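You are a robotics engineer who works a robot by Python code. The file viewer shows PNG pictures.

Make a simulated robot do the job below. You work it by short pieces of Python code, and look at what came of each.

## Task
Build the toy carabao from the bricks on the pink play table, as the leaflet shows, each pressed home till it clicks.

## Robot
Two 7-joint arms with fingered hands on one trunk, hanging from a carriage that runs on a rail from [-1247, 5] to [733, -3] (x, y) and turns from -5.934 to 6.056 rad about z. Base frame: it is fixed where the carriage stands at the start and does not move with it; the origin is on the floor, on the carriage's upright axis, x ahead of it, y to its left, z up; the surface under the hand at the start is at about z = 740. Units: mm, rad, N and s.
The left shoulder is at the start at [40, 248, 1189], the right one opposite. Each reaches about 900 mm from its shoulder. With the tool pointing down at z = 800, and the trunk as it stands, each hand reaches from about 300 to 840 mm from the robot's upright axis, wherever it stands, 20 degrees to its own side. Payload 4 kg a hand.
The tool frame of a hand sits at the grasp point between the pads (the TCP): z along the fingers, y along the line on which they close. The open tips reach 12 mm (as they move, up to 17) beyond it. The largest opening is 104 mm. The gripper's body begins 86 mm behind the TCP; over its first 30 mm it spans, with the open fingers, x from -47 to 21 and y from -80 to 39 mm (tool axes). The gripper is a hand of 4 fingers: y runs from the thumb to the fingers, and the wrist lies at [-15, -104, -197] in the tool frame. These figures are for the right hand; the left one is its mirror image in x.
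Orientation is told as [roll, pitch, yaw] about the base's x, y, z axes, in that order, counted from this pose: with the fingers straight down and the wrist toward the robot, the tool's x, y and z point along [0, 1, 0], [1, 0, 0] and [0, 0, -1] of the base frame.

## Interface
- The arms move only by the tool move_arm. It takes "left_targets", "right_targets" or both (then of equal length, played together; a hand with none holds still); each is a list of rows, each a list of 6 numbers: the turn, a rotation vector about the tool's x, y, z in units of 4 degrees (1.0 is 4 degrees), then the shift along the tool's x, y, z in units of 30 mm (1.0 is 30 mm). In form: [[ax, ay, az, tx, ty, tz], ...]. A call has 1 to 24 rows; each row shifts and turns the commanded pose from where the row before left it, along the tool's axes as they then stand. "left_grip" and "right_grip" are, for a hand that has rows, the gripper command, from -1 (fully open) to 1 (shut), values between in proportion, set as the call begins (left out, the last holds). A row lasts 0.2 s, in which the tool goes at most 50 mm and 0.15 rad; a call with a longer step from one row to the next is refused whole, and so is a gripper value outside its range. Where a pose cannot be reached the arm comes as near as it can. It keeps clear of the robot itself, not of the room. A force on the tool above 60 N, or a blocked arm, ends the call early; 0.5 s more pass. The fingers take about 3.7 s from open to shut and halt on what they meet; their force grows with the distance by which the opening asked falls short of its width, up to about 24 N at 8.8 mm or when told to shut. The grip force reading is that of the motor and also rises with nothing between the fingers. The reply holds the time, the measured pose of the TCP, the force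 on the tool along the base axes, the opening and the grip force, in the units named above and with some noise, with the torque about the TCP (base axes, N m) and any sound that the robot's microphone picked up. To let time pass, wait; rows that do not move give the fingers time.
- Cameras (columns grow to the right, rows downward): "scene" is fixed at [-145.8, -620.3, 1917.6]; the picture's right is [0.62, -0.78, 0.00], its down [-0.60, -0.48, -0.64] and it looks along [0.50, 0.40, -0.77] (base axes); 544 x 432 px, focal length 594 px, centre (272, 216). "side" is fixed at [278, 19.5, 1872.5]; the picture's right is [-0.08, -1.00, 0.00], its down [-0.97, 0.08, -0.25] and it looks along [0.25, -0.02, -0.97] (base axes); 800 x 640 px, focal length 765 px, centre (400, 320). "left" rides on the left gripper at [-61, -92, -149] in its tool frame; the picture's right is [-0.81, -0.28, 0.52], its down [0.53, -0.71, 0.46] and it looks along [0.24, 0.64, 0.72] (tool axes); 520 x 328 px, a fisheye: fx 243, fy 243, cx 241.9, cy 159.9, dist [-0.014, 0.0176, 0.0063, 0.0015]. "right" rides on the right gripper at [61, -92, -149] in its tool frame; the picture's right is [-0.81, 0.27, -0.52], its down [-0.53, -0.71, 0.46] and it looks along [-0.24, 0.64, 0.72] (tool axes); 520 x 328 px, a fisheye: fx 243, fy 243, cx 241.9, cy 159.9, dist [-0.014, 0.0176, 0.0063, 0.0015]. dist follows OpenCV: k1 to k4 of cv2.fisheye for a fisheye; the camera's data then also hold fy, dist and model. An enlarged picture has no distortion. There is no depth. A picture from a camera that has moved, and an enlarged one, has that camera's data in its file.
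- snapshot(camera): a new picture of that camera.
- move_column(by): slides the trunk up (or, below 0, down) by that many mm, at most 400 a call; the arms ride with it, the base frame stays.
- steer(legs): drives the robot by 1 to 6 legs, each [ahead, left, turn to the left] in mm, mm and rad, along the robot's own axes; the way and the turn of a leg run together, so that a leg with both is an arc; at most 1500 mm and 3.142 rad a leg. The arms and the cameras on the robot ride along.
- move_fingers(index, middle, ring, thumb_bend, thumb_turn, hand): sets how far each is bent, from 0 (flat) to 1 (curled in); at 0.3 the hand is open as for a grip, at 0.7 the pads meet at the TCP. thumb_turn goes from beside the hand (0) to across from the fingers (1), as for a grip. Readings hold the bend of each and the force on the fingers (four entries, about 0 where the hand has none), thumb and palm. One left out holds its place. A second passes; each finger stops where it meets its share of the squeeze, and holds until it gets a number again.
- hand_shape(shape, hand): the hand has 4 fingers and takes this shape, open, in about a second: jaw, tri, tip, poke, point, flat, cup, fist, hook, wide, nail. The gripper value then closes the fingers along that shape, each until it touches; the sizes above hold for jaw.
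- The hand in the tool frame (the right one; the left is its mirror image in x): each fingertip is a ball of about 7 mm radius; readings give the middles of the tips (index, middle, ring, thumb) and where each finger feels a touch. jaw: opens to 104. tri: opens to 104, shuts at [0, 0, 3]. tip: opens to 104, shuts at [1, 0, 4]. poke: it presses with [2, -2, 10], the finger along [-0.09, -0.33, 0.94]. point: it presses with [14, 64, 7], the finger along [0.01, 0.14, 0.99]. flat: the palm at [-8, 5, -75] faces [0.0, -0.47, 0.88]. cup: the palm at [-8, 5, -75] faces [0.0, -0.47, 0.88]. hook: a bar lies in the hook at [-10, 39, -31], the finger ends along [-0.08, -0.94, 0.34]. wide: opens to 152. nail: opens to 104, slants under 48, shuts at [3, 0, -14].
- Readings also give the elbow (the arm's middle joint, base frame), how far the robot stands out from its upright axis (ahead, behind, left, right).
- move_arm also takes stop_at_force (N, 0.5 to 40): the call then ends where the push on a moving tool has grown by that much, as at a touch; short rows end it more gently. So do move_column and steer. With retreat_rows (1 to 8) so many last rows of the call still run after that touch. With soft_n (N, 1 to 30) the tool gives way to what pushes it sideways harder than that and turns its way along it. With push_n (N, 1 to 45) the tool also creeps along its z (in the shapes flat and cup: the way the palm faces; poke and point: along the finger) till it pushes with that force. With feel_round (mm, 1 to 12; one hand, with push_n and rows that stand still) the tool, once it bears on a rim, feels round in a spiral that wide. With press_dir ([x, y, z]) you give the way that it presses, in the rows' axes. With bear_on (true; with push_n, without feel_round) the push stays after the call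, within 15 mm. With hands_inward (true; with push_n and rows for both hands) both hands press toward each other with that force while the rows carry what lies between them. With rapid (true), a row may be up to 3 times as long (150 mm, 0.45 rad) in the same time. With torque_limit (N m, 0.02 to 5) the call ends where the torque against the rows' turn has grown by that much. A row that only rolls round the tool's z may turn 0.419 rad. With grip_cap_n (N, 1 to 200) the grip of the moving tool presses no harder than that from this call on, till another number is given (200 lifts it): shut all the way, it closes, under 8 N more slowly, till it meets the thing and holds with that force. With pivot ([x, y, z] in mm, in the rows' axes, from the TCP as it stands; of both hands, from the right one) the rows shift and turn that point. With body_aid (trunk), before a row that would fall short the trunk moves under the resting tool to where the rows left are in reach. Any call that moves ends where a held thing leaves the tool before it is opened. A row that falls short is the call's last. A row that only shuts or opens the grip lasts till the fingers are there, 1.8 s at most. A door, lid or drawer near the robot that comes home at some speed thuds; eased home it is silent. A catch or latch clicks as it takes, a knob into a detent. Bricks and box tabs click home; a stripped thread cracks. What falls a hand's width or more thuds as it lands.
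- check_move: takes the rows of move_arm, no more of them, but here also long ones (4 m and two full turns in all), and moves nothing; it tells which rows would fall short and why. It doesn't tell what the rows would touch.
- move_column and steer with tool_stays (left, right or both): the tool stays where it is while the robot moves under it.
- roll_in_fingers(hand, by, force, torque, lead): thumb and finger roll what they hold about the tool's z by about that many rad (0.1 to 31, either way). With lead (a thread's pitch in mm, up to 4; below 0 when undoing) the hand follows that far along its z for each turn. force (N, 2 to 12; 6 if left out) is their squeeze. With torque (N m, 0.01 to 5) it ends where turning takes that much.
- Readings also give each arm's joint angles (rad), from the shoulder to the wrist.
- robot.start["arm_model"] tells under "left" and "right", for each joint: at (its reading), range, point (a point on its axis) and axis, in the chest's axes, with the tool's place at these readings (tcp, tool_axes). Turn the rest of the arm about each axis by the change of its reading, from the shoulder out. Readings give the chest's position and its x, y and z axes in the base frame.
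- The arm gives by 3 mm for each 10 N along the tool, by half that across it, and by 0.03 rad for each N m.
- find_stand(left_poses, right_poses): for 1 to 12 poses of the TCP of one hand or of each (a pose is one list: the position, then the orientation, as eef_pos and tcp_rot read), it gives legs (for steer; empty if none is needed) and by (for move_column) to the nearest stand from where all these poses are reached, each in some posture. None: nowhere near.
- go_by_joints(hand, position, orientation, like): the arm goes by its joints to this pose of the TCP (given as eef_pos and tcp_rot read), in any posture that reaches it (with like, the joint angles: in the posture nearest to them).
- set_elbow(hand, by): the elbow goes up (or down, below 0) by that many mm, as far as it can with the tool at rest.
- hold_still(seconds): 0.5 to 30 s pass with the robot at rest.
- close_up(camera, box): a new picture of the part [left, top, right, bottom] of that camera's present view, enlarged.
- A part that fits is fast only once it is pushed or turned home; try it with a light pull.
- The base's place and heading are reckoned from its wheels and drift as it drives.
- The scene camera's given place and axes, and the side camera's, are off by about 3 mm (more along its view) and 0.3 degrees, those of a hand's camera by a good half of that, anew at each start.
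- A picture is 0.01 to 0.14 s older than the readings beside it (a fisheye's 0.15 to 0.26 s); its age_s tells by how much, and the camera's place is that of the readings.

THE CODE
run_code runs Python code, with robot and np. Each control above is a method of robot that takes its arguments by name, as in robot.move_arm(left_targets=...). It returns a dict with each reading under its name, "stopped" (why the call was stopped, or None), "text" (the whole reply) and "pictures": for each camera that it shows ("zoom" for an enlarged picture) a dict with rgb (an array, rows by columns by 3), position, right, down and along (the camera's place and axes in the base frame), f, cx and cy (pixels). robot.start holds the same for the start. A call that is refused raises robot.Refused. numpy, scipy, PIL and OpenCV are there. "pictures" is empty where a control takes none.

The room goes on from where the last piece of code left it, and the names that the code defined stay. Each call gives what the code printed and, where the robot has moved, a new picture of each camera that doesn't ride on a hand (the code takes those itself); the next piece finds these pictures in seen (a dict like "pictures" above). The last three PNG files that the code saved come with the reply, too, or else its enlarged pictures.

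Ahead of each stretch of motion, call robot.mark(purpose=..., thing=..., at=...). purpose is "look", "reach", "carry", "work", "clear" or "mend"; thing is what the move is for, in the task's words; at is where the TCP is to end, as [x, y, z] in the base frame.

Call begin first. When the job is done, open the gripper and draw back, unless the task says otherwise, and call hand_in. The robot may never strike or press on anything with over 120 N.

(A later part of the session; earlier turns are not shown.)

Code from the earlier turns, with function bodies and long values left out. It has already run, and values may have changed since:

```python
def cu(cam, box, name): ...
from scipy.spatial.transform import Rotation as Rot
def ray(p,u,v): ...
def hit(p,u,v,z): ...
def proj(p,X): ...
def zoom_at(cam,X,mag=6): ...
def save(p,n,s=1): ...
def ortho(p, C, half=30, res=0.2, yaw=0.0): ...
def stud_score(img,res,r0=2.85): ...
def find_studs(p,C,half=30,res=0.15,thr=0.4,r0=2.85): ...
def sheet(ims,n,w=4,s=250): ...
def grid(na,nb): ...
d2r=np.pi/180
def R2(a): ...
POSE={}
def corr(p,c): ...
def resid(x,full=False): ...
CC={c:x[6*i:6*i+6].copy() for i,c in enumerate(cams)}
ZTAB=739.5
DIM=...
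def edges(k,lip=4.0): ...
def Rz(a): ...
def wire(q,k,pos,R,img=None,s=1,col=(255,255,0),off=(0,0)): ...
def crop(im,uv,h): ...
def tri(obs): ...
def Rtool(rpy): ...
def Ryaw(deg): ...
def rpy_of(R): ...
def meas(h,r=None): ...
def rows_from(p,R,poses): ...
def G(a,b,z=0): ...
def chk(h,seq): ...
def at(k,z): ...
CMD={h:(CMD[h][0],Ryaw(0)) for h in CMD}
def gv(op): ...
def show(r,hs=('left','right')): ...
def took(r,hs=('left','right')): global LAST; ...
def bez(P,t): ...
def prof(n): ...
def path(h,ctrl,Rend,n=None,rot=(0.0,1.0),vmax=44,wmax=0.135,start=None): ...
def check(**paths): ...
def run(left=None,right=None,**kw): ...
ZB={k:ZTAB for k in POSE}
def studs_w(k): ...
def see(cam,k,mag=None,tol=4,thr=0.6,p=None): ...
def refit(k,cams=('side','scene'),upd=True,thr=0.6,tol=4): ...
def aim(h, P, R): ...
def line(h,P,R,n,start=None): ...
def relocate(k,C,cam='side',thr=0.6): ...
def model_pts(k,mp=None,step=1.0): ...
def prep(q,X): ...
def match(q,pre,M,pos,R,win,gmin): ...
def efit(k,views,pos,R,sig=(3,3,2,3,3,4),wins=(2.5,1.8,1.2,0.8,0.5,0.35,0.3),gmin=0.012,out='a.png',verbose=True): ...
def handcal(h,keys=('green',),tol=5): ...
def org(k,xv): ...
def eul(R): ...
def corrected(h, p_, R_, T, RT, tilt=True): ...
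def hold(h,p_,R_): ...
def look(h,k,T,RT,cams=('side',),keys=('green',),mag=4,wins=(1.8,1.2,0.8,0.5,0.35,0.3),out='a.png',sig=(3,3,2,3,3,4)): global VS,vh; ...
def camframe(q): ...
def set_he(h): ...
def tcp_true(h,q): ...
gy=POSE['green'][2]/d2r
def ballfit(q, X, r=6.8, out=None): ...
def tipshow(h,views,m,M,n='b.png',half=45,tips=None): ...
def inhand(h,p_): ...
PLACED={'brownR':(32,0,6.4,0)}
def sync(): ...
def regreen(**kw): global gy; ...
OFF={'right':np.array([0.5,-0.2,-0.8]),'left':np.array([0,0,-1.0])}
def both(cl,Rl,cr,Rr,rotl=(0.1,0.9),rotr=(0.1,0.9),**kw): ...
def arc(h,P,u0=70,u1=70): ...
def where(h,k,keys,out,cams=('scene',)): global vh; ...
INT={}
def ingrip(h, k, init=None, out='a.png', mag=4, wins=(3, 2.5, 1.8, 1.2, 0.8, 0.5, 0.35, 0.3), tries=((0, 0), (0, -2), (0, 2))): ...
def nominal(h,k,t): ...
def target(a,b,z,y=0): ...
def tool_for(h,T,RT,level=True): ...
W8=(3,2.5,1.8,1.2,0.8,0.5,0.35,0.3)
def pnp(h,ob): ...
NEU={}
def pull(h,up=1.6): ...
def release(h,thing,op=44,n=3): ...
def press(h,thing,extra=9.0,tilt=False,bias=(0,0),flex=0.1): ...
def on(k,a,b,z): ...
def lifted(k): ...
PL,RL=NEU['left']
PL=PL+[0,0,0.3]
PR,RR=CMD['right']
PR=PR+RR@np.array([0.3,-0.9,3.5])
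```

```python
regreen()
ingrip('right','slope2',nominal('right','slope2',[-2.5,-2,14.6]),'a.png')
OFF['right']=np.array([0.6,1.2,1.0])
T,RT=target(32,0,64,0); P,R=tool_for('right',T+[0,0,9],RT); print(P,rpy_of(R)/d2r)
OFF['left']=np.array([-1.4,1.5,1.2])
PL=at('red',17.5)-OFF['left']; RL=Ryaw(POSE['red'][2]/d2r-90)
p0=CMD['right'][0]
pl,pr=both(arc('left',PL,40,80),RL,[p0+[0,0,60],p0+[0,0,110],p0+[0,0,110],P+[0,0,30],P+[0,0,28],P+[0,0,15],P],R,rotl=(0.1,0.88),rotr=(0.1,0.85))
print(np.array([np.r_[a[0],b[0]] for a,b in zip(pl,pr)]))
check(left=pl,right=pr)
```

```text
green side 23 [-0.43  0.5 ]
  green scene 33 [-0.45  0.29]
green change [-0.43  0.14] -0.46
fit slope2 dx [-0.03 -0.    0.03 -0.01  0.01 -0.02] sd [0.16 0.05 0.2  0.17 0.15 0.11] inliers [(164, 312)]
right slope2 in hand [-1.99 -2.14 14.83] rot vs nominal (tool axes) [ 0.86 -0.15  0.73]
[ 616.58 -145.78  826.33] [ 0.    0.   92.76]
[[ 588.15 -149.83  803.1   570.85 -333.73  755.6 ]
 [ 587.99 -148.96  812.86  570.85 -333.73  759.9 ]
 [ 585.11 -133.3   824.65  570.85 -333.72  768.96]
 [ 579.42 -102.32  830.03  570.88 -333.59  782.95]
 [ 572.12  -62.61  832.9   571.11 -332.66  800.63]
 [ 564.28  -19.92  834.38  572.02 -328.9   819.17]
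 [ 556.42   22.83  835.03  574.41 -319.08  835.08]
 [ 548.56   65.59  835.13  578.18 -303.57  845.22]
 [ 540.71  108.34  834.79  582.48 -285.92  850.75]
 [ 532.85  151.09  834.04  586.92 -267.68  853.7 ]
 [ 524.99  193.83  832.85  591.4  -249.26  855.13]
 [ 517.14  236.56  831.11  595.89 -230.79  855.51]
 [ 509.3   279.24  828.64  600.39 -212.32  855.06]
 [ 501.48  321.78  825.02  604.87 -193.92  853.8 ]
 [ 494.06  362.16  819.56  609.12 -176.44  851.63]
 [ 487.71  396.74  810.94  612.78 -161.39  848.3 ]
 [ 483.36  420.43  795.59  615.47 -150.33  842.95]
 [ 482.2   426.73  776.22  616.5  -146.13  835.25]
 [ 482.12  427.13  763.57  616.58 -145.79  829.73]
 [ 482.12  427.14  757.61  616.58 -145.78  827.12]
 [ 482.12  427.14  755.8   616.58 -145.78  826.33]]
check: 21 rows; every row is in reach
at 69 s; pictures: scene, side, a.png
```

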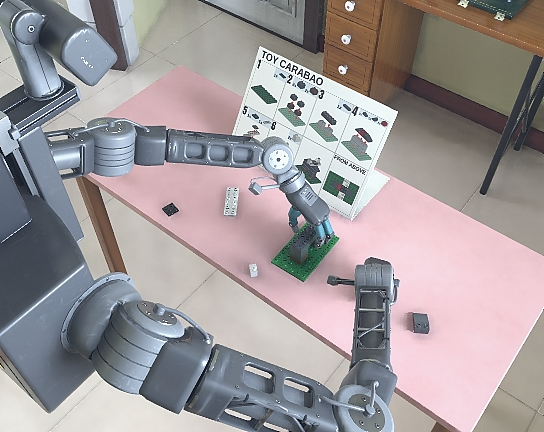

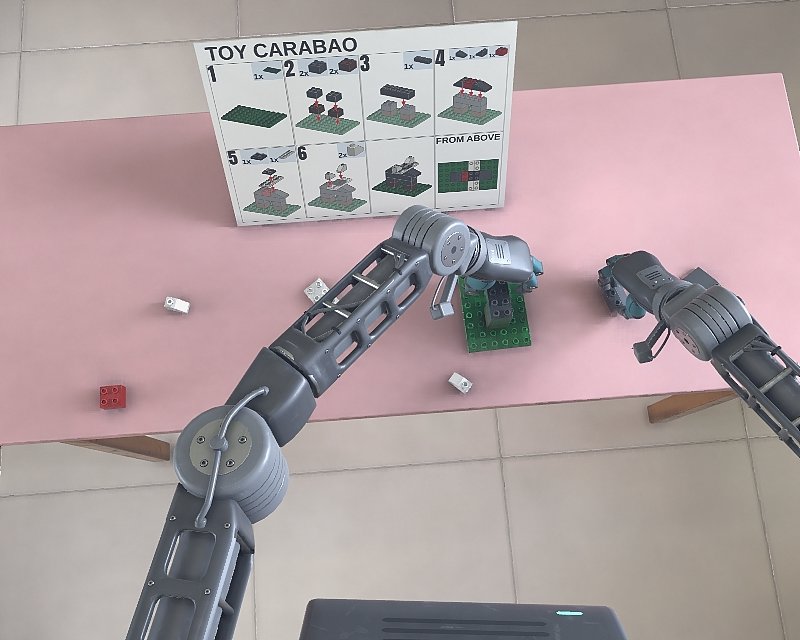

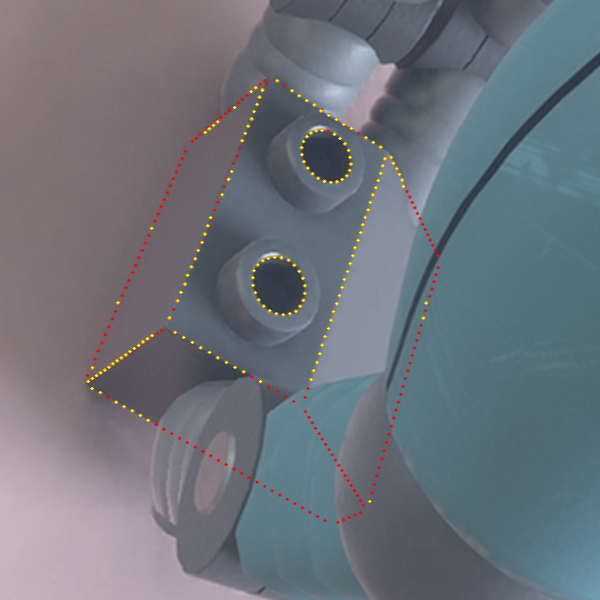

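```python
def spheres(h,op,tip=False):
    y=op/2+7; s=1 if h=='right' else -1; L=[]
    for x in((0,) if tip else (9,-9)): L+=[(x,y,4,7),(x,y+4,9,3),(x,y+9,-9,7.5),(x,y*0.6+30,-30,9)]
    L+=[(0,-y,3,7.5),(0,-y-1,7,6),(0,-y-6,-14,10),(0,-y*0.6-25,-45,15),(-25,8,-37,8),(-25,30,-35,9)]
    if tip: L+=[(-9,8,-37,8),(-9,30,-33,9)]
    L=np.array(L,float); L[:,0]*=s; return L
def clearance(h,pa,op,held=None,skip=(),tip=False):
    Sx=spheres(h,op,tip)
    if held:
        a,b,_=DIM[held]; pts=np.array([[i*a/2,j*b/2,0] for i in(-1,0,1) for j in(-1,0,1)]); Sx=np.vstack([Sx,np.c_[INT[h][0]+pts@INT[h][1].T,np.zeros(9)]])
    seq=[CMD[h]]+list(pa); res={}
    for i in range(len(seq)-1):
        for f in(0.25,0.5,0.75,1):
            p=seq[i][0]*(1-f)+seq[i+1][0]*f; R=seq[i][1]@Rot.from_rotvec(f*Rot.from_matrix(seq[i][1].T@seq[i+1][1]).as_rotvec()).as_matrix(); W=p+Sx[:,:3]@R.T
            for k in POSE:
                if k==held or k in skip: continue
                a,b,hh=DIM[k]; hh+=4; l=(W-np.r_[POSE[k][:2],ZB[k]+hh/2])@Rz(POSE[k][2]); d=(np.linalg.norm(np.maximum(abs(l)-[a/2,b/2,hh/2],0),axis=1)-Sx[:,3]).min()
                if d<res.get(k,(25,))[0]: res[k]=(round(float(d),1),i)
    print('clearance',h,res); return min([v[0] for v in res.values()]+[25])
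pl,pr=both(arc('left',PL,85,90),RL,[p0+[0,0,60],p0+[0,0,110],p0+[0,0,110],P+[0,0,25],P+[0,0,25],P+[0,0,15],P],R,rotl=(0.1,0.88),rotr=(0.1,0.85))
a=clearance('left',pl,52); b=clearance('right',pr,28,'slope2')
robot.mark(purpose='carry',thing='dark grey 2x2 slope (right hand; the left reaches for the red brick)',at=(P-[0,0,9]).tolist())
if min(a,b)>4 and check(left=pl,right=pr): run(left=pl,right=pr)
```

```text
clearance left {'long': (7.4, 1), 'grey1': (16.0, 0), 'grey2': (14.5, 0), 'red': (7.9, 19)}
clearance right {'long': (3.7, 21), 'grey2': (22.9, 21)}
at 69 s; pictures: none, as the robot has not moved
```

```python
if check(left=pl,right=pr): run(left=pl,right=pr)
```

```text
check: 22 rows; every row is in reach
t 73.9 stopped: None
left pos [482.2, 426.2, 757.4] rot [ -0.06   0.06 -89.15] F [0.0, 0.0, -0.1] T [0.05, 0.02, 0.01] gap 52.3 ff 0.0 [0.1, 0.1, 0.0, 0.0, 0.0, 0.2] 
   tips [[-9.1, 33.2, 3.5], [8.0, 33.3, 4.1], [25.3, -7.5, -55.2], [-0.2, -34.7, 3.5]] q [0.977, 1.147, -1.4, 1.237, 2.169, -1.168, -1.758]
right pos [616.1, -146.9, 827.8] rot [-0.29  0.23 92.65] F [0.4, -0.7, 0.4] T [-0.04, -0.02, -0.01] gap 23.3 ff 24.1 [11.4, 11.1, 0.1, 0.0, 22.4, 0.0] 
   tips [[8.1, 19.5, 3.5], [-8.3, 18.8, 4.2], [-25.4, -4.4, -66.5], [0.4, -22.1, 3.3]] q [1.068, 0.494, -1.105, 1.035, 1.7, -1.286, -1.276]
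  * right_touch : [[8.0, 14.3, 4.5], [-7.4, 14.0, 4.1], None, [0.9, -16.6, 2.3]]
  * left joints allow a turn about the tool's z of : [1.745, -0.873]
  * right joints allow a turn about the tool's z of : [3.84, -0.698]
    left meas-cmd [ 0.08 -0.94  1.6 ] [0.06 0.06 0.02]
    right meas-cmd [-0.48 -1.12  1.47] [-0.22 -0.3  -0.11]
at 74 s; pictures: scene, side
```

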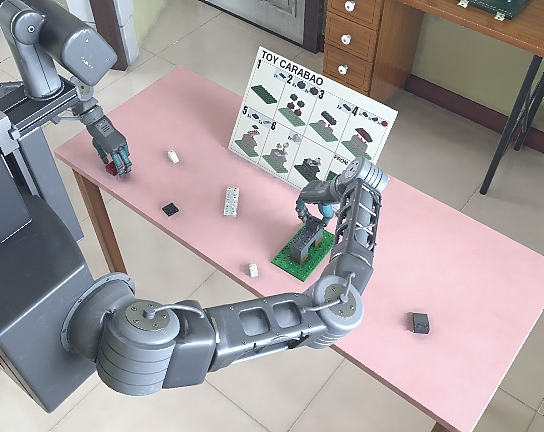

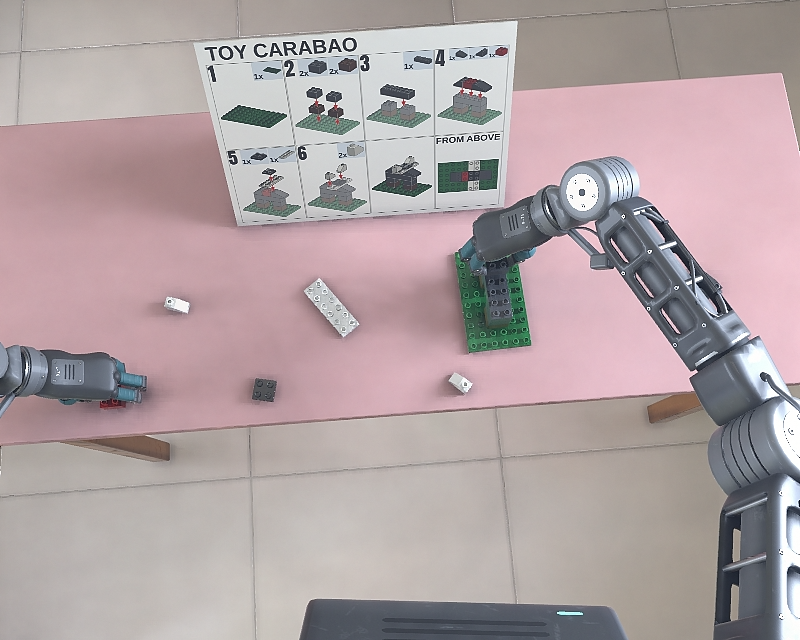

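```python
regreen(); T,RT=target(32,0,64,0)
p_,R_=look('right','slope2',T,RT,cams=('side','scene'),keys=('green','long'),wins=W8); m,M=inhand('right',p_)
```

```text
green side 31 [ 0.01 -0.03]
  green scene 37 [ 0.05 -0.02]
green change [ 0.03 -0.03] 0.01
pnp right 70 c [ 3.96 -1.05  3.83 -0.07  0.04 -0.09] rms 0.068
fit slope2 dx [ 0.56  2.03 -0.17  0.54 -1.13  0.55] sd [0.07 0.14 0.22 0.17 0.1  0.08] inliers [(186, 312)]
  hand only: off [-0.28 -0.23  9.33] rot [-0.53 -1.62  0.41]
fit slope2 dx [-0.09 -0.2   0.19 -0.24 -0.03 -0.  ] sd [0.02 0.02 0.04 0.09 0.06 0.06] inliers [(180, 312), (138, 312), (175, 312)]
  all: off [-0.37 -0.47  9.52] rot [-0.77 -1.65  0.42]
  in hand [-2.74 -0.29 14.8 ]
true tcp [ 616.51 -144.03  827.25] [-0.35  0.07 92.7 ] in hand [-2.18 -3.18 14.25] true-cmd [-0.07  1.75  0.93]
at 74 s; pictures: a.png
```

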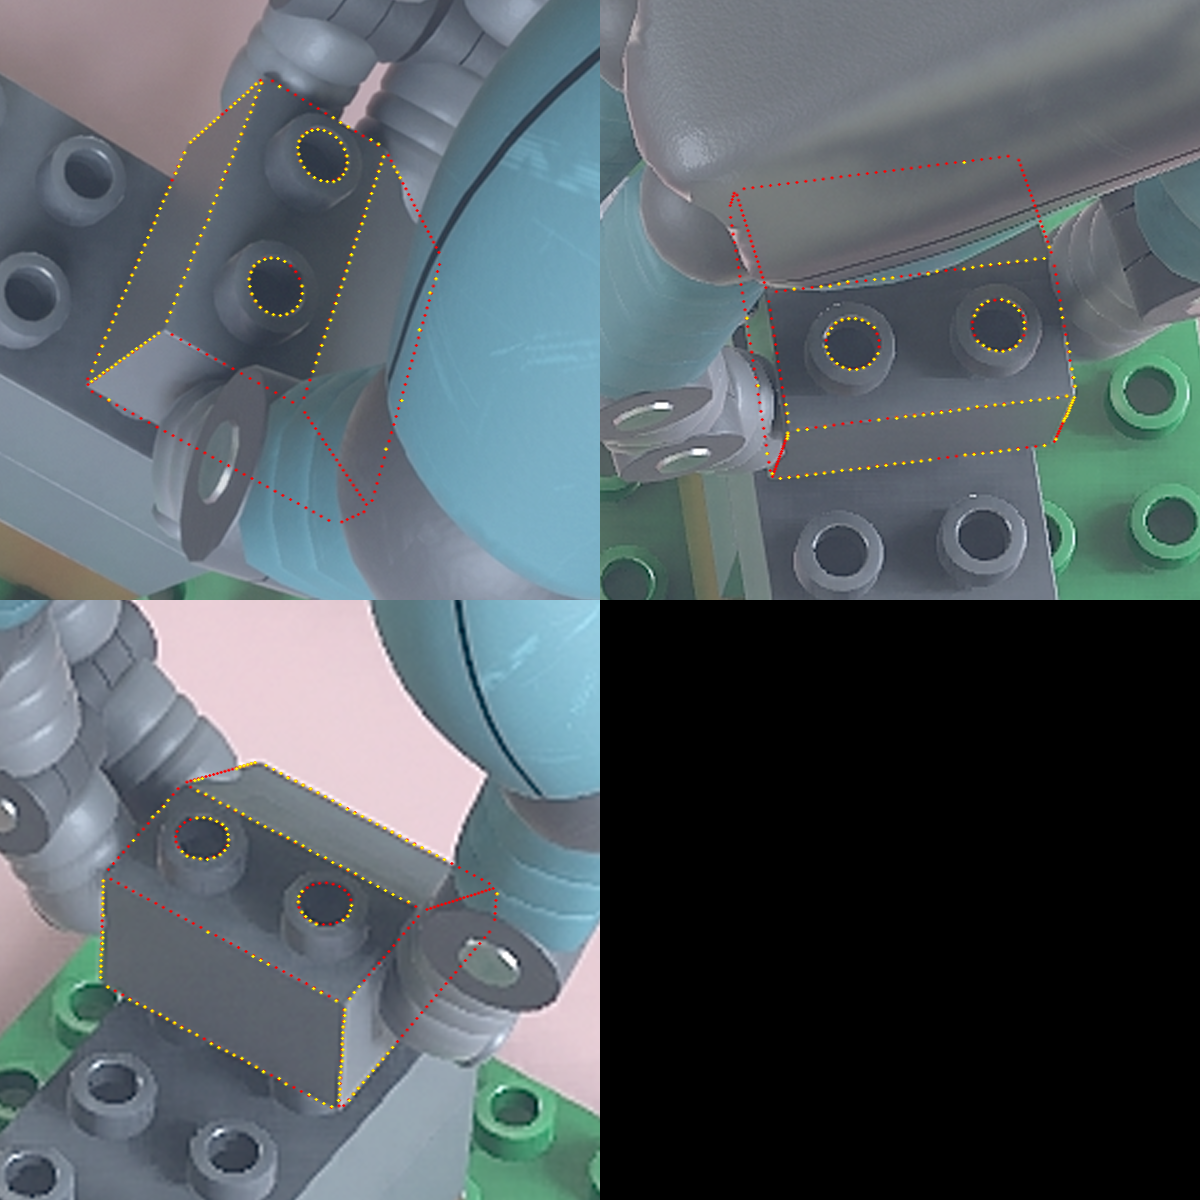

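```python
r=press('right','dark grey 2x2 slope',10.5,tilt=True,flex=0.15)
if 'click' in str(r.get('heard')): pull('right',1.6)
```

```text
t 76.1 stopped: None
right pos [618.1, -146.2, 817.9] rot [ 1.43 -0.92 92.13] F [-0.1, -1.6, 19.4] T [-0.08, 0.01, -0.02] gap 22.8 ff 24.0 [11.8, 12.5, 0.0, 0.0, 25.6, 0.0] 
   tips [[9.2, 17.8, 4.5], [-8.3, 18.8, 4.2], [-25.4, -4.4, -66.5], [0.4, -22.1, 3.3]] q [1.058, 0.464, -1.094, 0.974, 1.714, -1.297, -1.299]
  * right_touch : [[10.0, 14.2, 4.5], [-7.8, 14.4, 3.8], None, [0.0, -16.8, 2.9]]
  * right joints allow a turn about the tool's z of : [3.665, -0.524]
  * heard : click
    right meas-cmd [ 2.57 -0.38 11.52] [ 0.09 -0.18 -0.21]
t 77.2 stopped: None
right pos [617.0, -145.9, 819.0] rot [ 1.6  -0.74 92.25] F [0.2, -0.1, 0.1] T [0.02, 0.0, -0.03] gap 22.1 ff 24.5 [11.0, 12.0, 0.0, 0.0, 22.7, 0.0] 
   tips [[9.2, 17.8, 4.5], [-8.3, 18.8, 4.2], [-25.4, -4.4, -66.5], [-1.4, -21.6, 3.1]] q [1.063, 0.463, -1.091, 0.97, 1.71, -1.307, -1.295]
  * right_touch : [[9.9, 13.5, 4.4], [-7.5, 14.8, 3.9], None, [-0.3, -16.8, 3.1]]
  * right joints allow a turn about the tool's z of : [3.665, -0.524]
    right meas-cmd [-0.37 -0.41  0.52] [-0.09 -0.01 -0.1 ]
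at 77 s; pictures: scene, side
```

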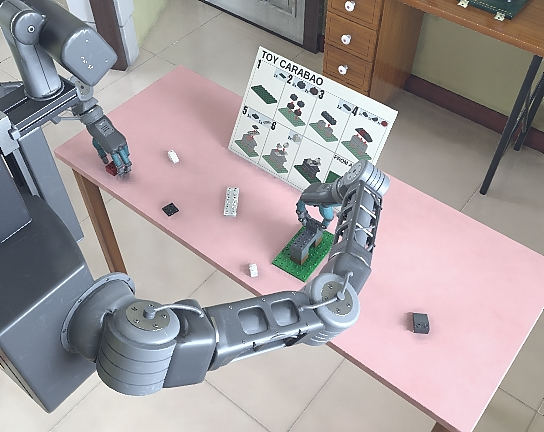

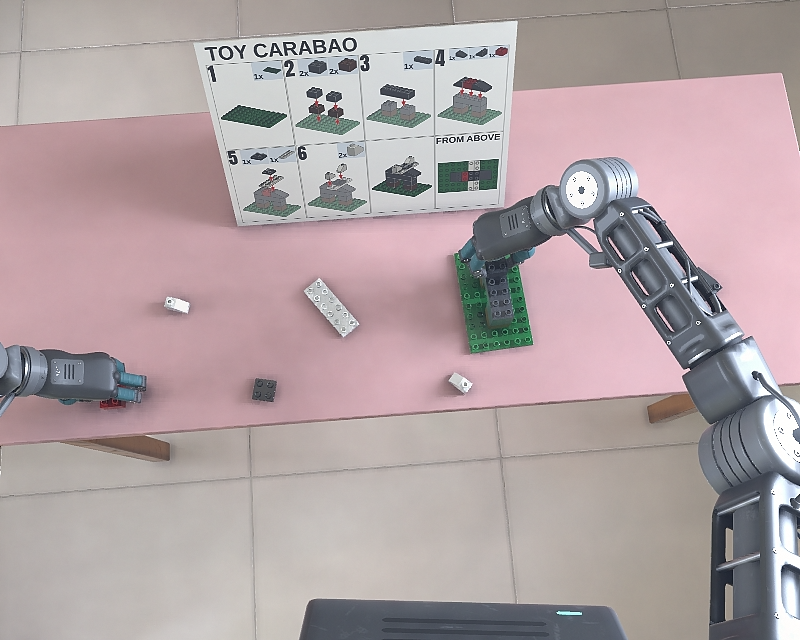

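```python
PLACED['slope2']=(32,0,64,0); lifted('slope2')
c,m,M=where('left','red',('red','black'),'b.png')
```

```text
fit green dx [-0.55 -0.87 -0.07 -0.04  0.03  1.32] sd [0.01 0.01 0.02 0.02 0.02 0.01] inliers [(1030, 2217), (1145, 2217)]
fit slope2 dx [ 0.06  0.01  0.24  0.53 -0.39  0.58] sd [0.03 0.03 0.06 0.14 0.09 0.09] inliers [(155, 312), (157, 312)]
plate lift under piece -0.09 | piece off its seat [0.13 0.09 0.24] [ 0.53 -0.39  0.58]
pnp left 8 c [-0.93  0.3   0.21 -0.03  0.27 -0.1 ] rms 0.054
true tcp [481.49 428.58 757.28] [ -0.39   0.12 -89.24] in hand [-0.65 -0.03 17.78] true-cmd [-0.63  1.45  1.48]
at 77 s; pictures: a.png, b.png
```

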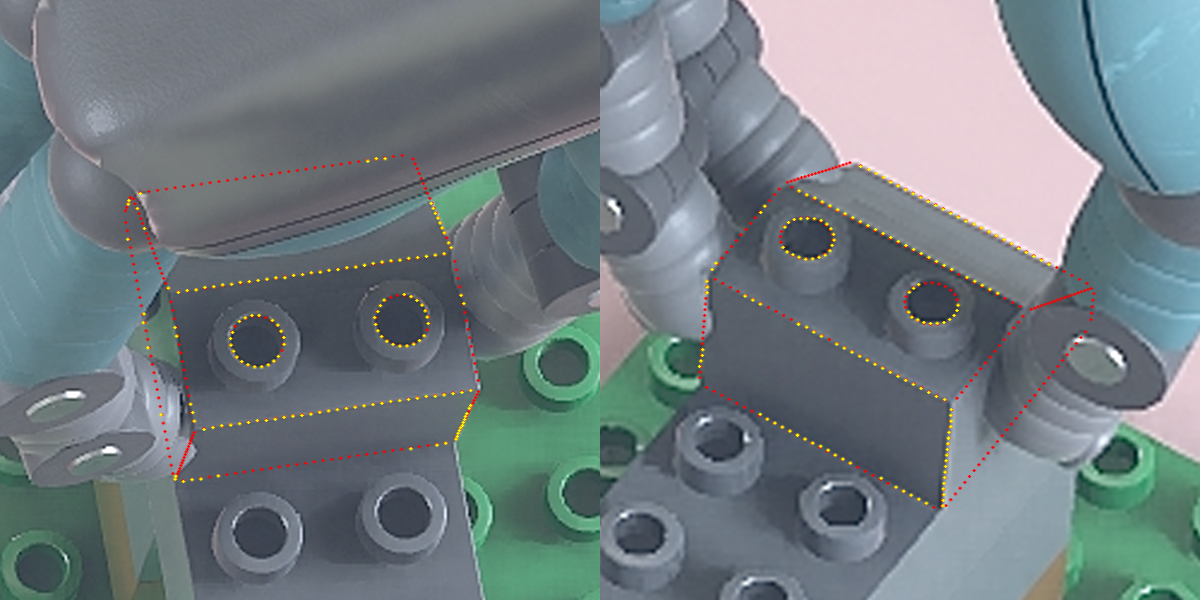

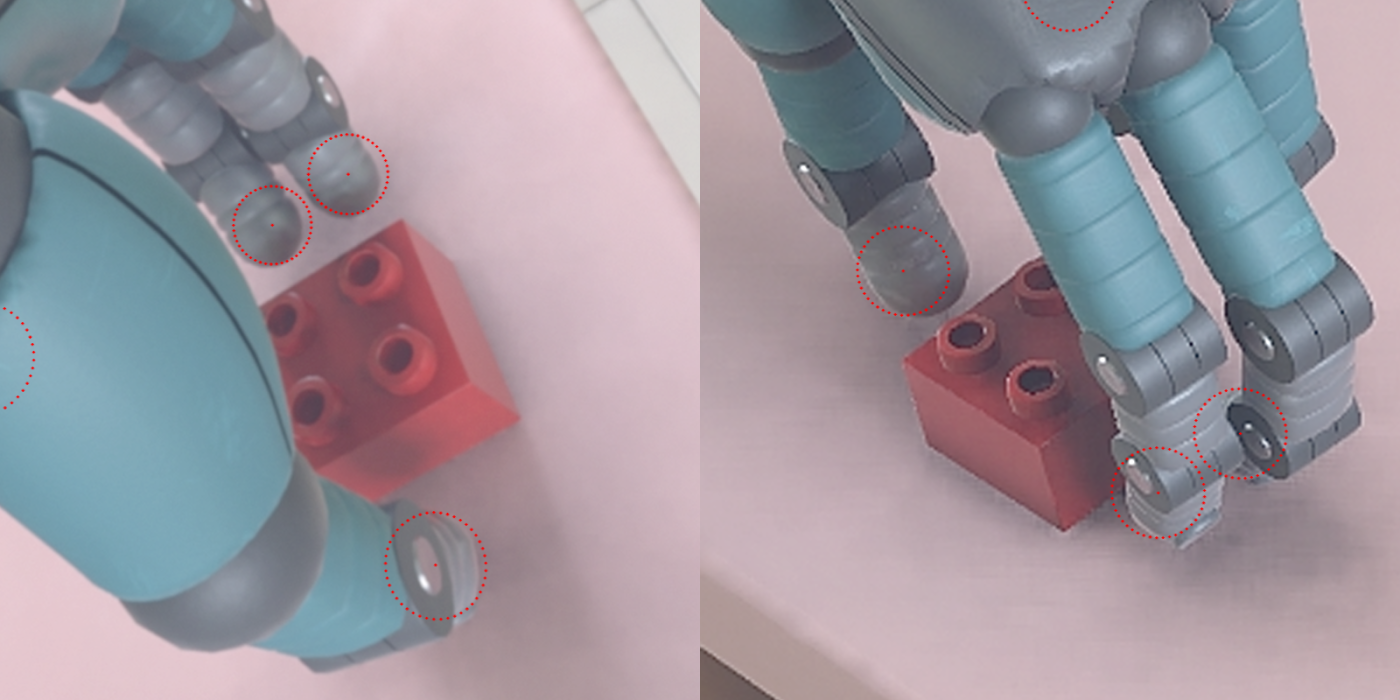

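```python
regreen()
PL,RL=CMD['left']; PL=PL+RL@np.array([-0.6,0.3,0.3])
PR,RR=CMD['right']; NEU['right']=(PR.copy(),RR); PR=PR+[0,0,1.5]
robot.mark(purpose='work',thing='dark grey 2x2 slope (light pull; the left hand grips the red brick)',at=PR.tolist())
r=run(left=[(PL,RL)]*7,right=[(PR,RR)]*7,left_grip=1.0)
lifted('slope2')
ingrip('left','red',nominal('left','red',[0,-1,17.3]),'b.png')
```

```text
green side 31 [-0.61 -1.48]
  green scene 35 [-0.4 -1.3]
green change [-0.53 -0.89] 1.32
t 79.1 stopped: None
left pos [483.6, 426.7, 756.6] rot [ -0.06   0.06 -89.15] F [-0.2, 0.6, 0.1] T [-0.01, 0.01, 0.0] gap 22.4 ff 23.6 [12.8, 10.4, 0.0, 0.0, 23.4, 0.0] 
   tips [[-9.2, 18.1, 4.1], [7.9, 19.0, 3.7], [24.3, -7.4, -62.4], [0.2, -22.8, 2.9]] q [0.976, 1.145, -1.4, 1.236, 2.169, -1.168, -1.759]
right pos [617.5, -147.0, 819.7] rot [ 1.6  -0.74 92.25] F [0.2, -0.9, 0.1] T [0.02, -0.02, 0.03] gap 21.9 ff 23.9 [11.1, 12.2, 0.1, 0.0, 23.3, 0.0] 
   tips [[9.2, 17.8, 4.5], [-8.3, 18.8, 4.2], [-25.4, -4.4, -66.5], [0.8, -22.2, 2.8]] q [1.063, 0.464, -1.091, 0.974, 1.71, -1.307, -1.293]
  * left_mean force : [-0.11, -0.01, 0.13]
  * left_touch : [[-9.5, 13.7, 3.8], [10.2, 14.5, 4.1], None, [0.3, -17.3, 2.8]]
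  * right_mean force : [-0.18, -0.04, -1.05]
  * right_touch : [[10.1, 14.1, 4.2], [-8.3, 15.1, 4.2], None, [-0.1, -16.9, 3.0]]
  * left joints allow a turn about the tool's z of : [1.745, -0.873]
  * right joints allow a turn about the tool's z of : [3.665, -0.524]
    left meas-cmd [ 2.07 -0.13  1.1 ] [0.06 0.06 0.02]
    right meas-cmd [ 0.13 -1.51 -0.28] [-0.09 -0.01 -0.1 ]
fit green dx [-0.16  0.09  0.74  0.04 -0.3  -0.11] sd [0.01 0.01 0.02 0.02 0.01 0.01] inliers [(1056, 2217), (1094, 2217)]
fit slope2 dx [ 0.04 -0.01  0.3   0.34 -0.31  0.53] sd [0.03 0.03 0.06 0.14 0.09 0.1 ] inliers [(155, 312), (157, 312)]
plate lift under piece 0.9 | piece off its seat [0.1  0.05 0.3 ] [ 0.34 -0.31  0.53]
fit red dx [-0.    0.    0.01  0.   -0.    0.  ] sd [0.05 0.11 0.17 0.13 0.1  0.08] inliers [(192, 336)]
left red in hand [-0.22 -0.61 17.18] rot vs nominal (tool axes) [0.88 1.01 0.33]
at 79 s; pictures: scene, side, a.png, b.png
```

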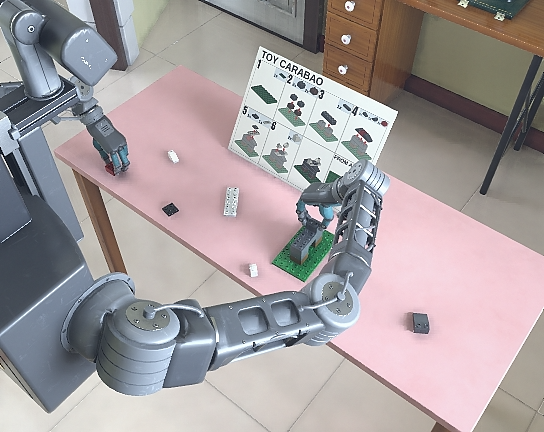

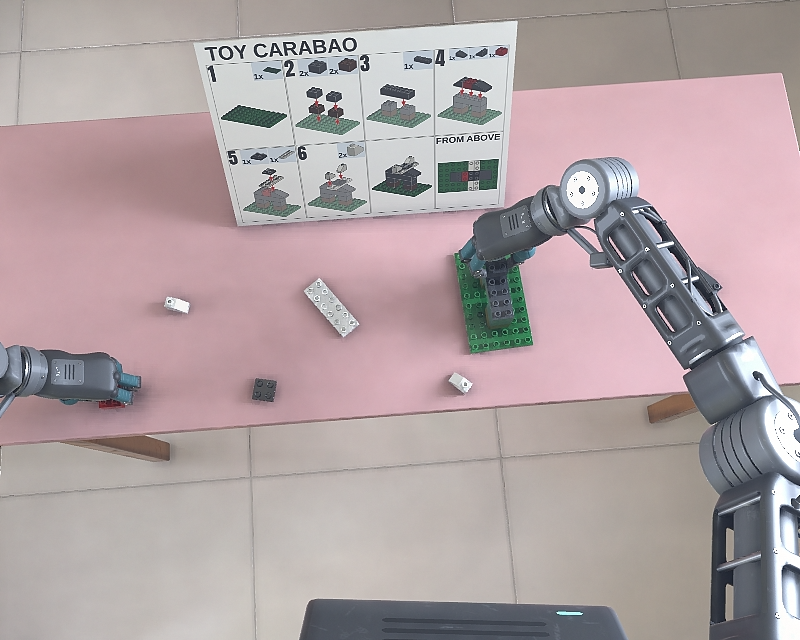

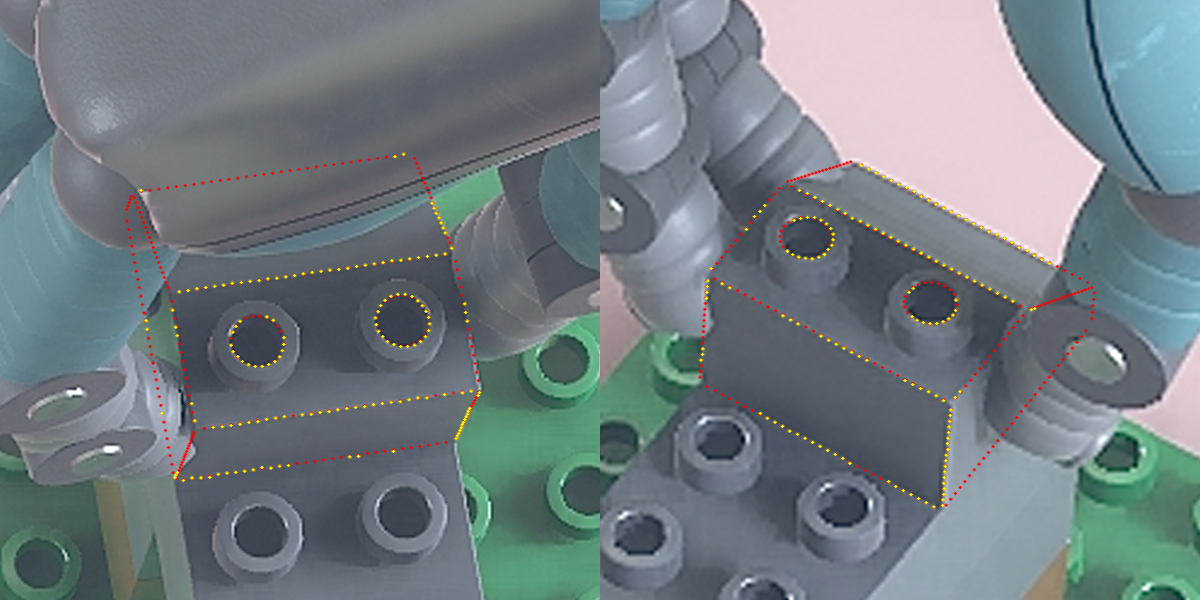

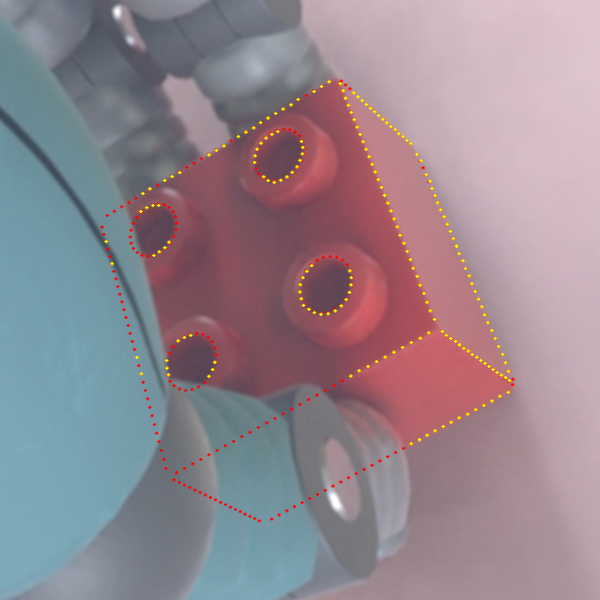

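```python
release('right','dark grey 2x2 slope',52)
regreen()
OFF['right']=np.array([-0.3,-1.0,0.3])
PR=on('slope3',-8,0,18.5)-OFF['right']; RR=Ryaw(POSE['slope3'][2]/d2r-90)
OFF['left']=np.array([-1.1,1.9,0.2])
T,RT=target(0,0,64,0); P,R=tool_for('left',G(-5,0,64+9),RT); print(P,rpy_of(R)/d2r)
pl,pr=both(arc('left',P,90,55),R,arc('right',PR,70,90),RR,rotl=(0.1,0.88),rotr=(0.06,0.93),wmax=0.148,vmax=48)
a=clearance('left',pl,28,'red'); b=clearance('right',pr,52)
robot.mark(purpose='carry',thing='red 2x2 brick (left hand; the right reaches for the 3x2 slope)',at=(P+[5,0,-9]).tolist())
if min(a,b)>3 and check(left=pl,right=pr): run(left=pl,right=pr)
```

```text
t 80.2 stopped: None
right pos [617.5, -146.0, 819.1] rot [ 1.72 -0.74 92.25] F [-0.8, -0.1, 0.4] T [-0.03, -0.04, 0.03] gap 51.4 ff 0.0 [0.0, 0.0, 0.0, 0.0, 0.0, 0.0] 
   tips [[8.9, 33.2, 4.1], [-10.1, 34.0, 4.4], [-25.0, -6.6, -57.4], [-0.2, -34.1, 3.8]] q [1.063, 0.459, -1.091, 0.967, 1.71, -1.309, -1.297]
  * left_mean force : [-0.09, -0.34, -0.01]
  * left_touch : [[-8.1, 14.4, 3.1], [10.0, 13.8, 4.4], None, [-0.5, -16.4, 3.0]]
  * right_mean force : [0.04, -0.28, -0.17]
  * right joints allow a turn about the tool's z of : [3.665, -0.524]
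    right meas-cmd [ 0.13 -0.51  0.62] [-0.1  0.1 -0.1]
  green side 30 [0.17 1.07]
  green scene 34 [0.16 0.98]
green change [0.17 0.84] -0.42
[ 583.31 -150.6   829.48] [  0.     0.   -86.71]
clearance left {'slope2': (4.0, 25), 'long': (4.5, 28), 'grey1': (23.6, 28), 'grey2': (24.4, 28)}
clearance right {'long': (10.4, 0), 'grey2': (22.6, 0), 'slope2': (8.7, 2), 'slope3': (9.3, 25)}
check: 29 rows; every row is in reach
t 85.6 stopped: None
left pos [580.9, -138.8, 859.5] rot [ -0.06  -0.34 -86.69] F [0.3, -0.4, 0.3] T [0.01, 0.0, 0.03] gap 21.7 ff 24.0 [11.7, 11.4, 0.1, 0.0, 23.3, 0.0] 
   tips [[-8.2, 18.9, 4.0], [8.7, 18.9, 3.9], [24.6, -4.4, -65.1], [1.2, -22.2, 2.6]] q [1.309, 0.024, -1.524, 0.932, 1.775, -0.935, -0.768]
right pos [574.5, -471.1, 780.9] rot [  0.06  -0.06 -56.78] F [-0.4, -0.8, 0.2] T [0.04, 0.04, -0.03] gap 52.5 ff 0.0 [0.1, 0.0, 0.0, 0.1, 0.0, 0.0] 
   tips [[8.9, 33.2, 4.1], [-10.1, 34.0, 4.4], [-24.5, -6.5, -54.9], [-0.6, -33.5, 2.9]] q [0.791, 1.031, -1.089, 1.529, 0.534, -1.311, 1.6]
  * left_touch : [[-7.7, 13.3, 4.6], [9.3, 14.7, 3.8], None, [1.1, -16.7, 2.9]]
  * left joints allow a turn about the tool's z of : [0.349, -2.269]
  * right joints allow a turn about the tool's z of : [1.571, -2.618]
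    left meas-cmd [-0.61  1.56  0.7 ] [-0.35  0.04  0.02]
    right meas-cmd [-1.51  2.15  1.87] [-0.02 -0.08  0.3 ]
t 87.1 stopped: None
left pos [582.9, -150.6, 831.1] rot [ -0.06  -0.34 -86.69] F [0.5, -0.1, 0.7] T [-0.01, 0.04, -0.03] gap 22.0 ff 23.7 [13.0, 11.1, 0.1, 0.1, 24.3, 0.1] 
   tips [[-8.8, 18.2, 4.5], [8.7, 18.9, 3.9], [24.6, -4.4, -65.1], [1.2, -22.2, 2.6]] q [1.258, -0.052, -1.513, 0.803, 1.768, -0.92, -0.84]
right pos [577.6, -473.7, 757.8] rot [ -0.06  -0.06 -56.78] F [-0.1, 0.6, -0.9] T [0.01, 0.02, -0.02] gap 52.5 ff 0.1 [0.1, 0.0, 0.0, 0.0, 0.0, 0.0] 
   tips [[8.9, 33.2, 4.1], [-10.1, 34.0, 4.4], [-24.5, -6.5, -54.9], [-0.6, -33.5, 2.9]] q [0.768, 0.998, -1.096, 1.473, 0.508, -1.269, 1.607]
  * left_touch : [[-9.4, 14.2, 4.3], [7.9, 14.6, 4.5], None, [0.6, -16.9, 3.2]]
  * left joints allow a turn about the tool's z of : [0.175, -2.094]
  * right joints allow a turn about the tool's z of : [1.571, -1.047]
    left meas-cmd [-0.41 -0.    1.62] [-0.35  0.04  0.02]
    right meas-cmd [ 1.61 -0.28  0.1 ] [-0.08  0.02  0.3 ]
at 87 s; pictures: scene, side, 506_zoom.png, 507_zoom.png
```

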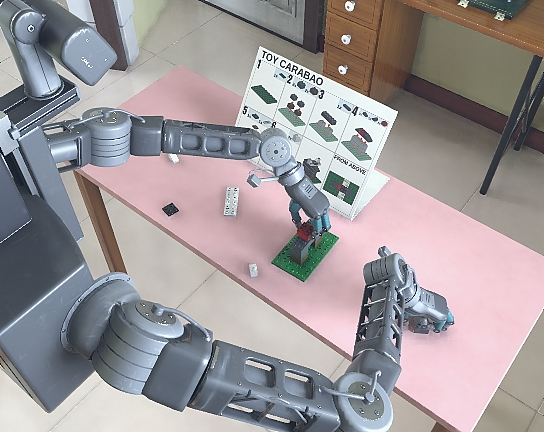

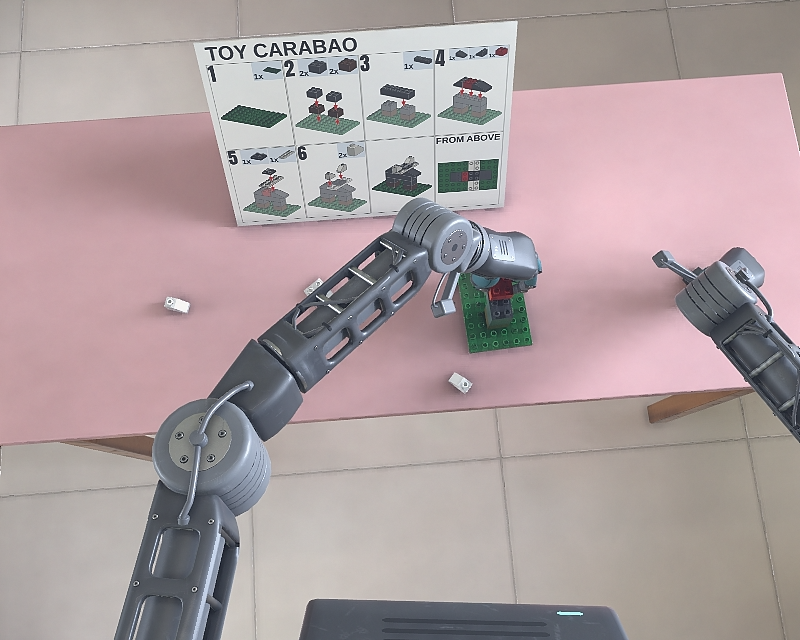

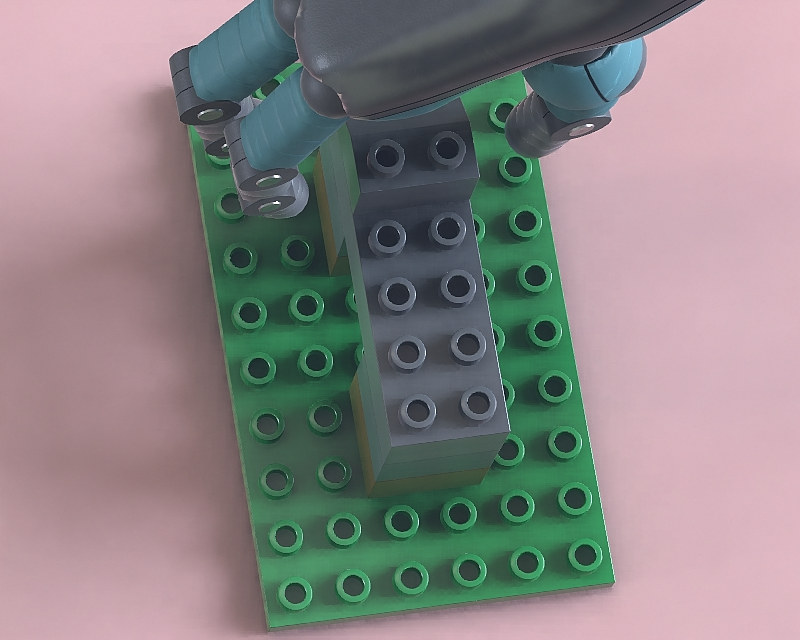

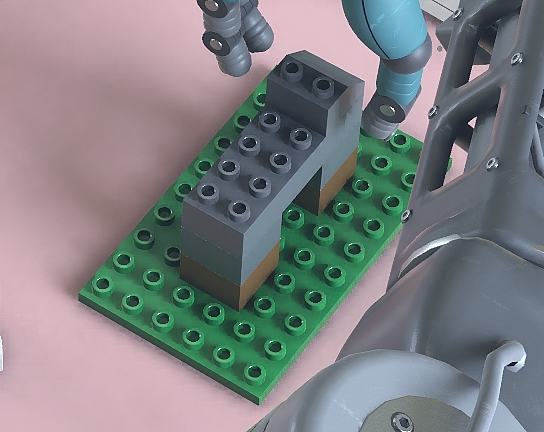

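```python
regreen(); T,RT=target(0,0,64,0)
p_,R_=look('left','red',T,RT,cams=('side','scene'),keys=('green','long'),wins=W8); m,M=inhand('left',p_)
def fixedonly(k,out=None):
    p1,R1,_=efit(k,VS,p_,R_,wins=(0.8,0.5,0.3),out=out); print('  fixed only: off',p1-T,'rot',eul(R1@RT.T)); return p1,R1
_=fixedonly('red')
```

```text
green side 28 [0.07 0.1 ]
  green scene 34 [0.   0.02]
green change [-0.01  0.05] -0.01
pnp left 58 c [ 1.83 -0.04 -1.1  -0.03  0.08  0.09] rms 0.11
fit red dx [-2.63  1.93  0.69  0.31 -0.27  0.64] sd [0.06 0.1  0.17 0.13 0.1  0.08] inliers [(201, 336)]
  hand only: off [-6.89 -0.34 11.1 ] rot [ 0.89 -1.19  0.67]
fit red dx [ 0.99 -0.19 -0.3  -0.78  0.28 -1.04] sd [0.02 0.02 0.03 0.1  0.08 0.06] inliers [(49, 336), (190, 336), (209, 336)]
  all: off [-5.95 -0.66 10.8 ] rot [ 0.11 -0.9  -0.36]
  in hand [-1.76 -2.35 16.78]
true tcp [ 580.42 -149.06  831.1 ] [ -0.13  -0.18 -86.79] in hand [ 0.65 -0.62 16.79] true-cmd [-2.89  1.53  1.62]
fit red dx [ 0.    0.   -0.01 -0.   -0.   -0.01] sd [0.02 0.02 0.04 0.11 0.08 0.07] inliers [(192, 336), (208, 336)]
  fixed only: off [-5.95 -0.66 10.8 ] rot [ 0.11 -0.9  -0.37]
at 87 s; pictures: a.png
```

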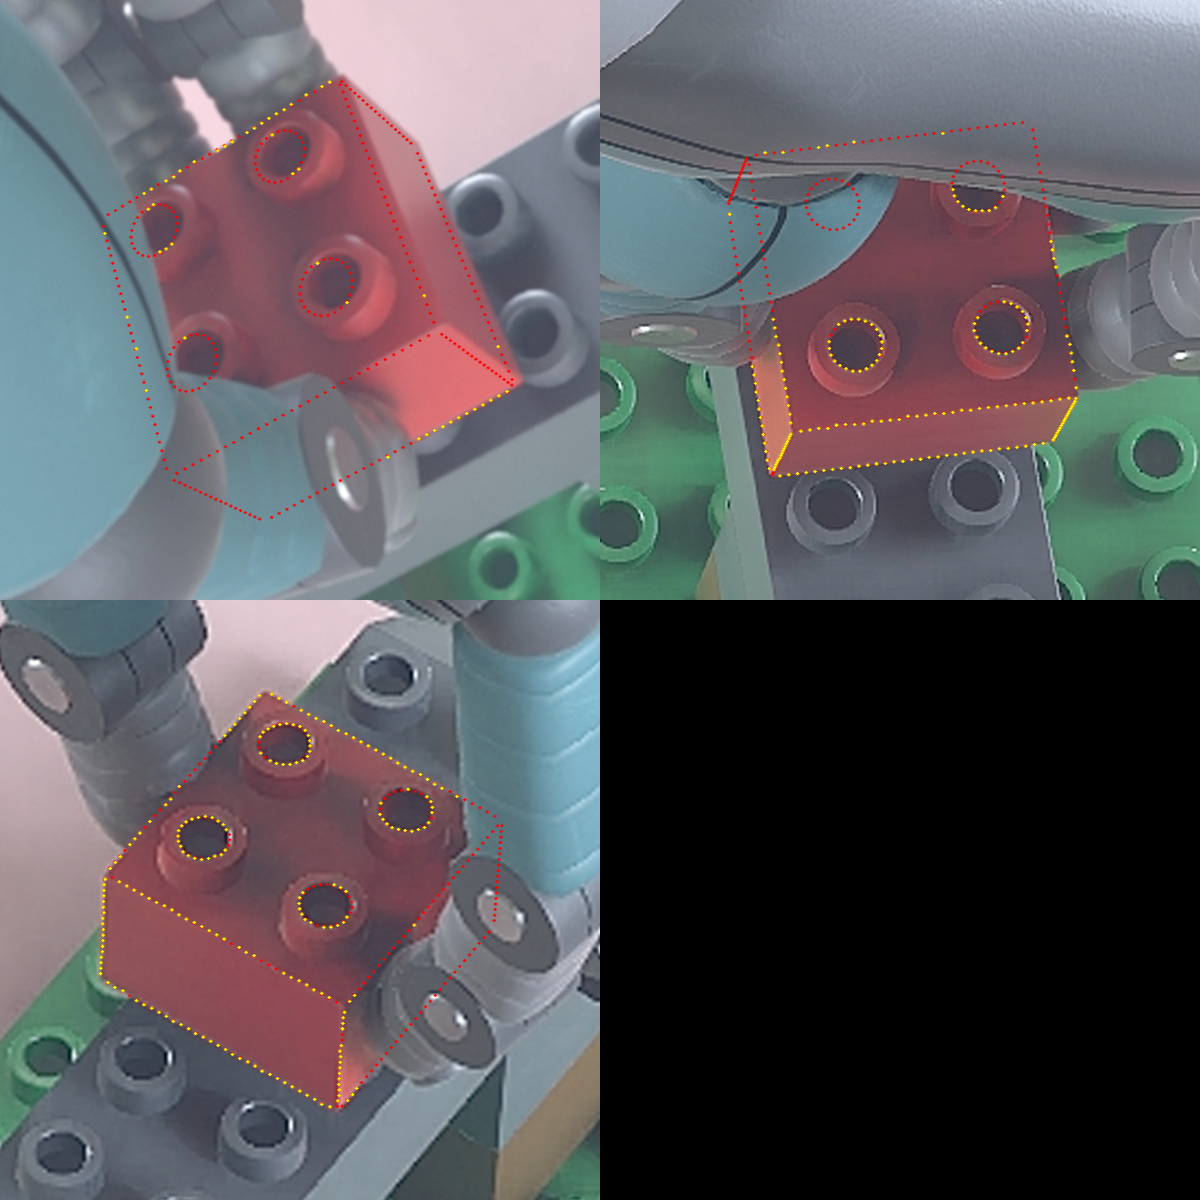

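```python
p_,R_=look('left','red',T,RT,cams=('side','scene'),keys=('green','long'),wins=W8,out=None); m,M=inhand('left',p_)
_=fixedonly('red','a.png')
o,_=see('left','long'); print([a[4] for a in o])
```

```text
pnp left 57 c [ 1.81 -0.01 -1.13 -0.03  0.08  0.08] rms 0.104
fit red dx [-0.95  0.15  0.31  0.81 -0.35  1.06] sd [0.06 0.11 0.17 0.14 0.1  0.08] inliers [(194, 336)]
  hand only: off [-6.84 -0.38 11.12] rot [ 0.92 -1.26  0.68]
fit red dx [ 0.93 -0.15 -0.27 -0.77  0.36 -1.07] sd [0.02 0.02 0.03 0.1  0.08 0.06] inliers [(47, 336), (190, 336), (199, 336)]
  all: off [-5.97 -0.66 10.85] rot [ 0.15 -0.89 -0.37]
  in hand [-1.78 -2.35 16.74]
true tcp [ 580.42 -149.04  831.12] [ -0.13  -0.18 -86.79] in hand [ 0.63 -0.61 16.77] true-cmd [-2.89  1.56  1.64]
fit red dx [ 0.01  0.03 -0.03  0.13  0.01  0.03] sd [0.02 0.02 0.04 0.1  0.08 0.07] inliers [(193, 336), (193, 336)]
  fixed only: off [-5.96 -0.61 10.81] rot [ 0.28 -0.89 -0.34]
[array([ 3.15, -1.2 ,  0.  ]), array([ 3.11, -0.97,  0.  ]), array([ 3.12, -1.19,  0.  ]), array([ 3.15, -1.08,  0.  ])]
at 87 s; pictures: a.png
```

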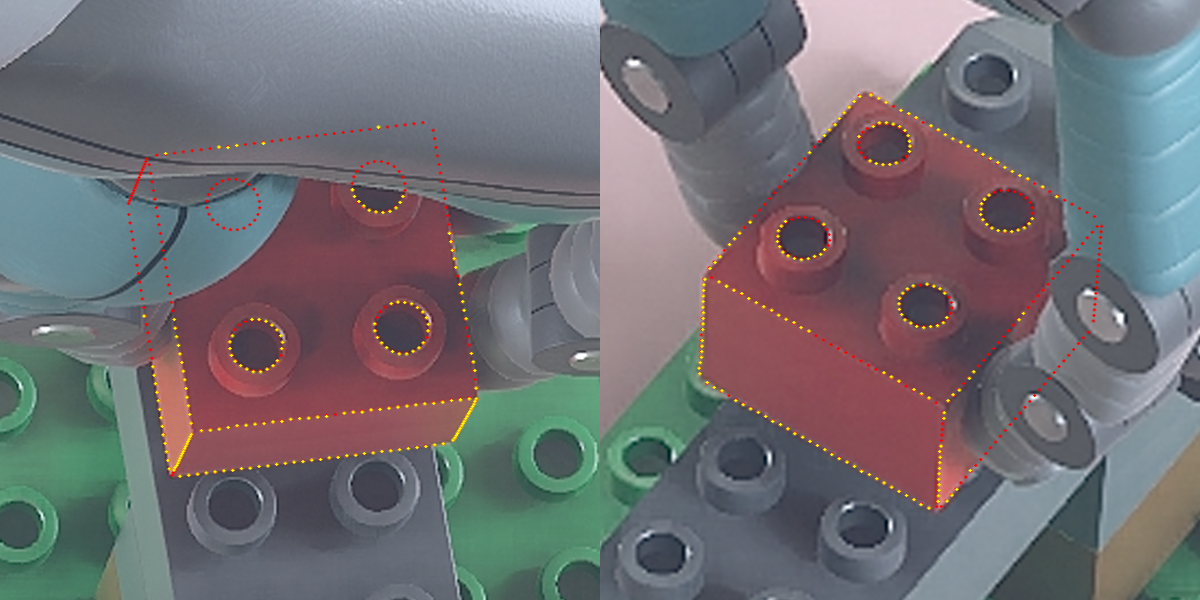

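```python
P,R=corrected('left',p_,R_,G(-0.6,0,64+5.6),RT,tilt=True)
r=run(left=line('left',P,R,2)+[(P,R)])
```

```text
t 88.0 stopped: None
left pos [588.1, -149.8, 824.7] rot [ -0.86  -0.23 -86.23] F [0.2, 0.9, 0.5] T [0.01, 0.02, 0.0] gap 22.0 ff 23.9 [13.0, 11.2, 0.0, 0.1, 24.1, 0.0] 
   tips [[-8.8, 18.2, 4.5], [8.7, 18.9, 3.9], [24.6, -4.4, -65.1], [1.2, -22.2, 2.6]] q [1.248, -0.082, -1.499, 0.737, 1.782, -0.935, -0.874]
  * left_touch : [[-9.3, 13.3, 3.5], [9.2, 15.7, 4.5], None, [0.9, -17.6, 2.9]]
  * left joints allow a turn about the tool's z of : [0.175, -2.094]
    left meas-cmd [-0.85  0.11  0.49] [-0.13 -0.05  0.11]
at 88 s; pictures: scene, side
```

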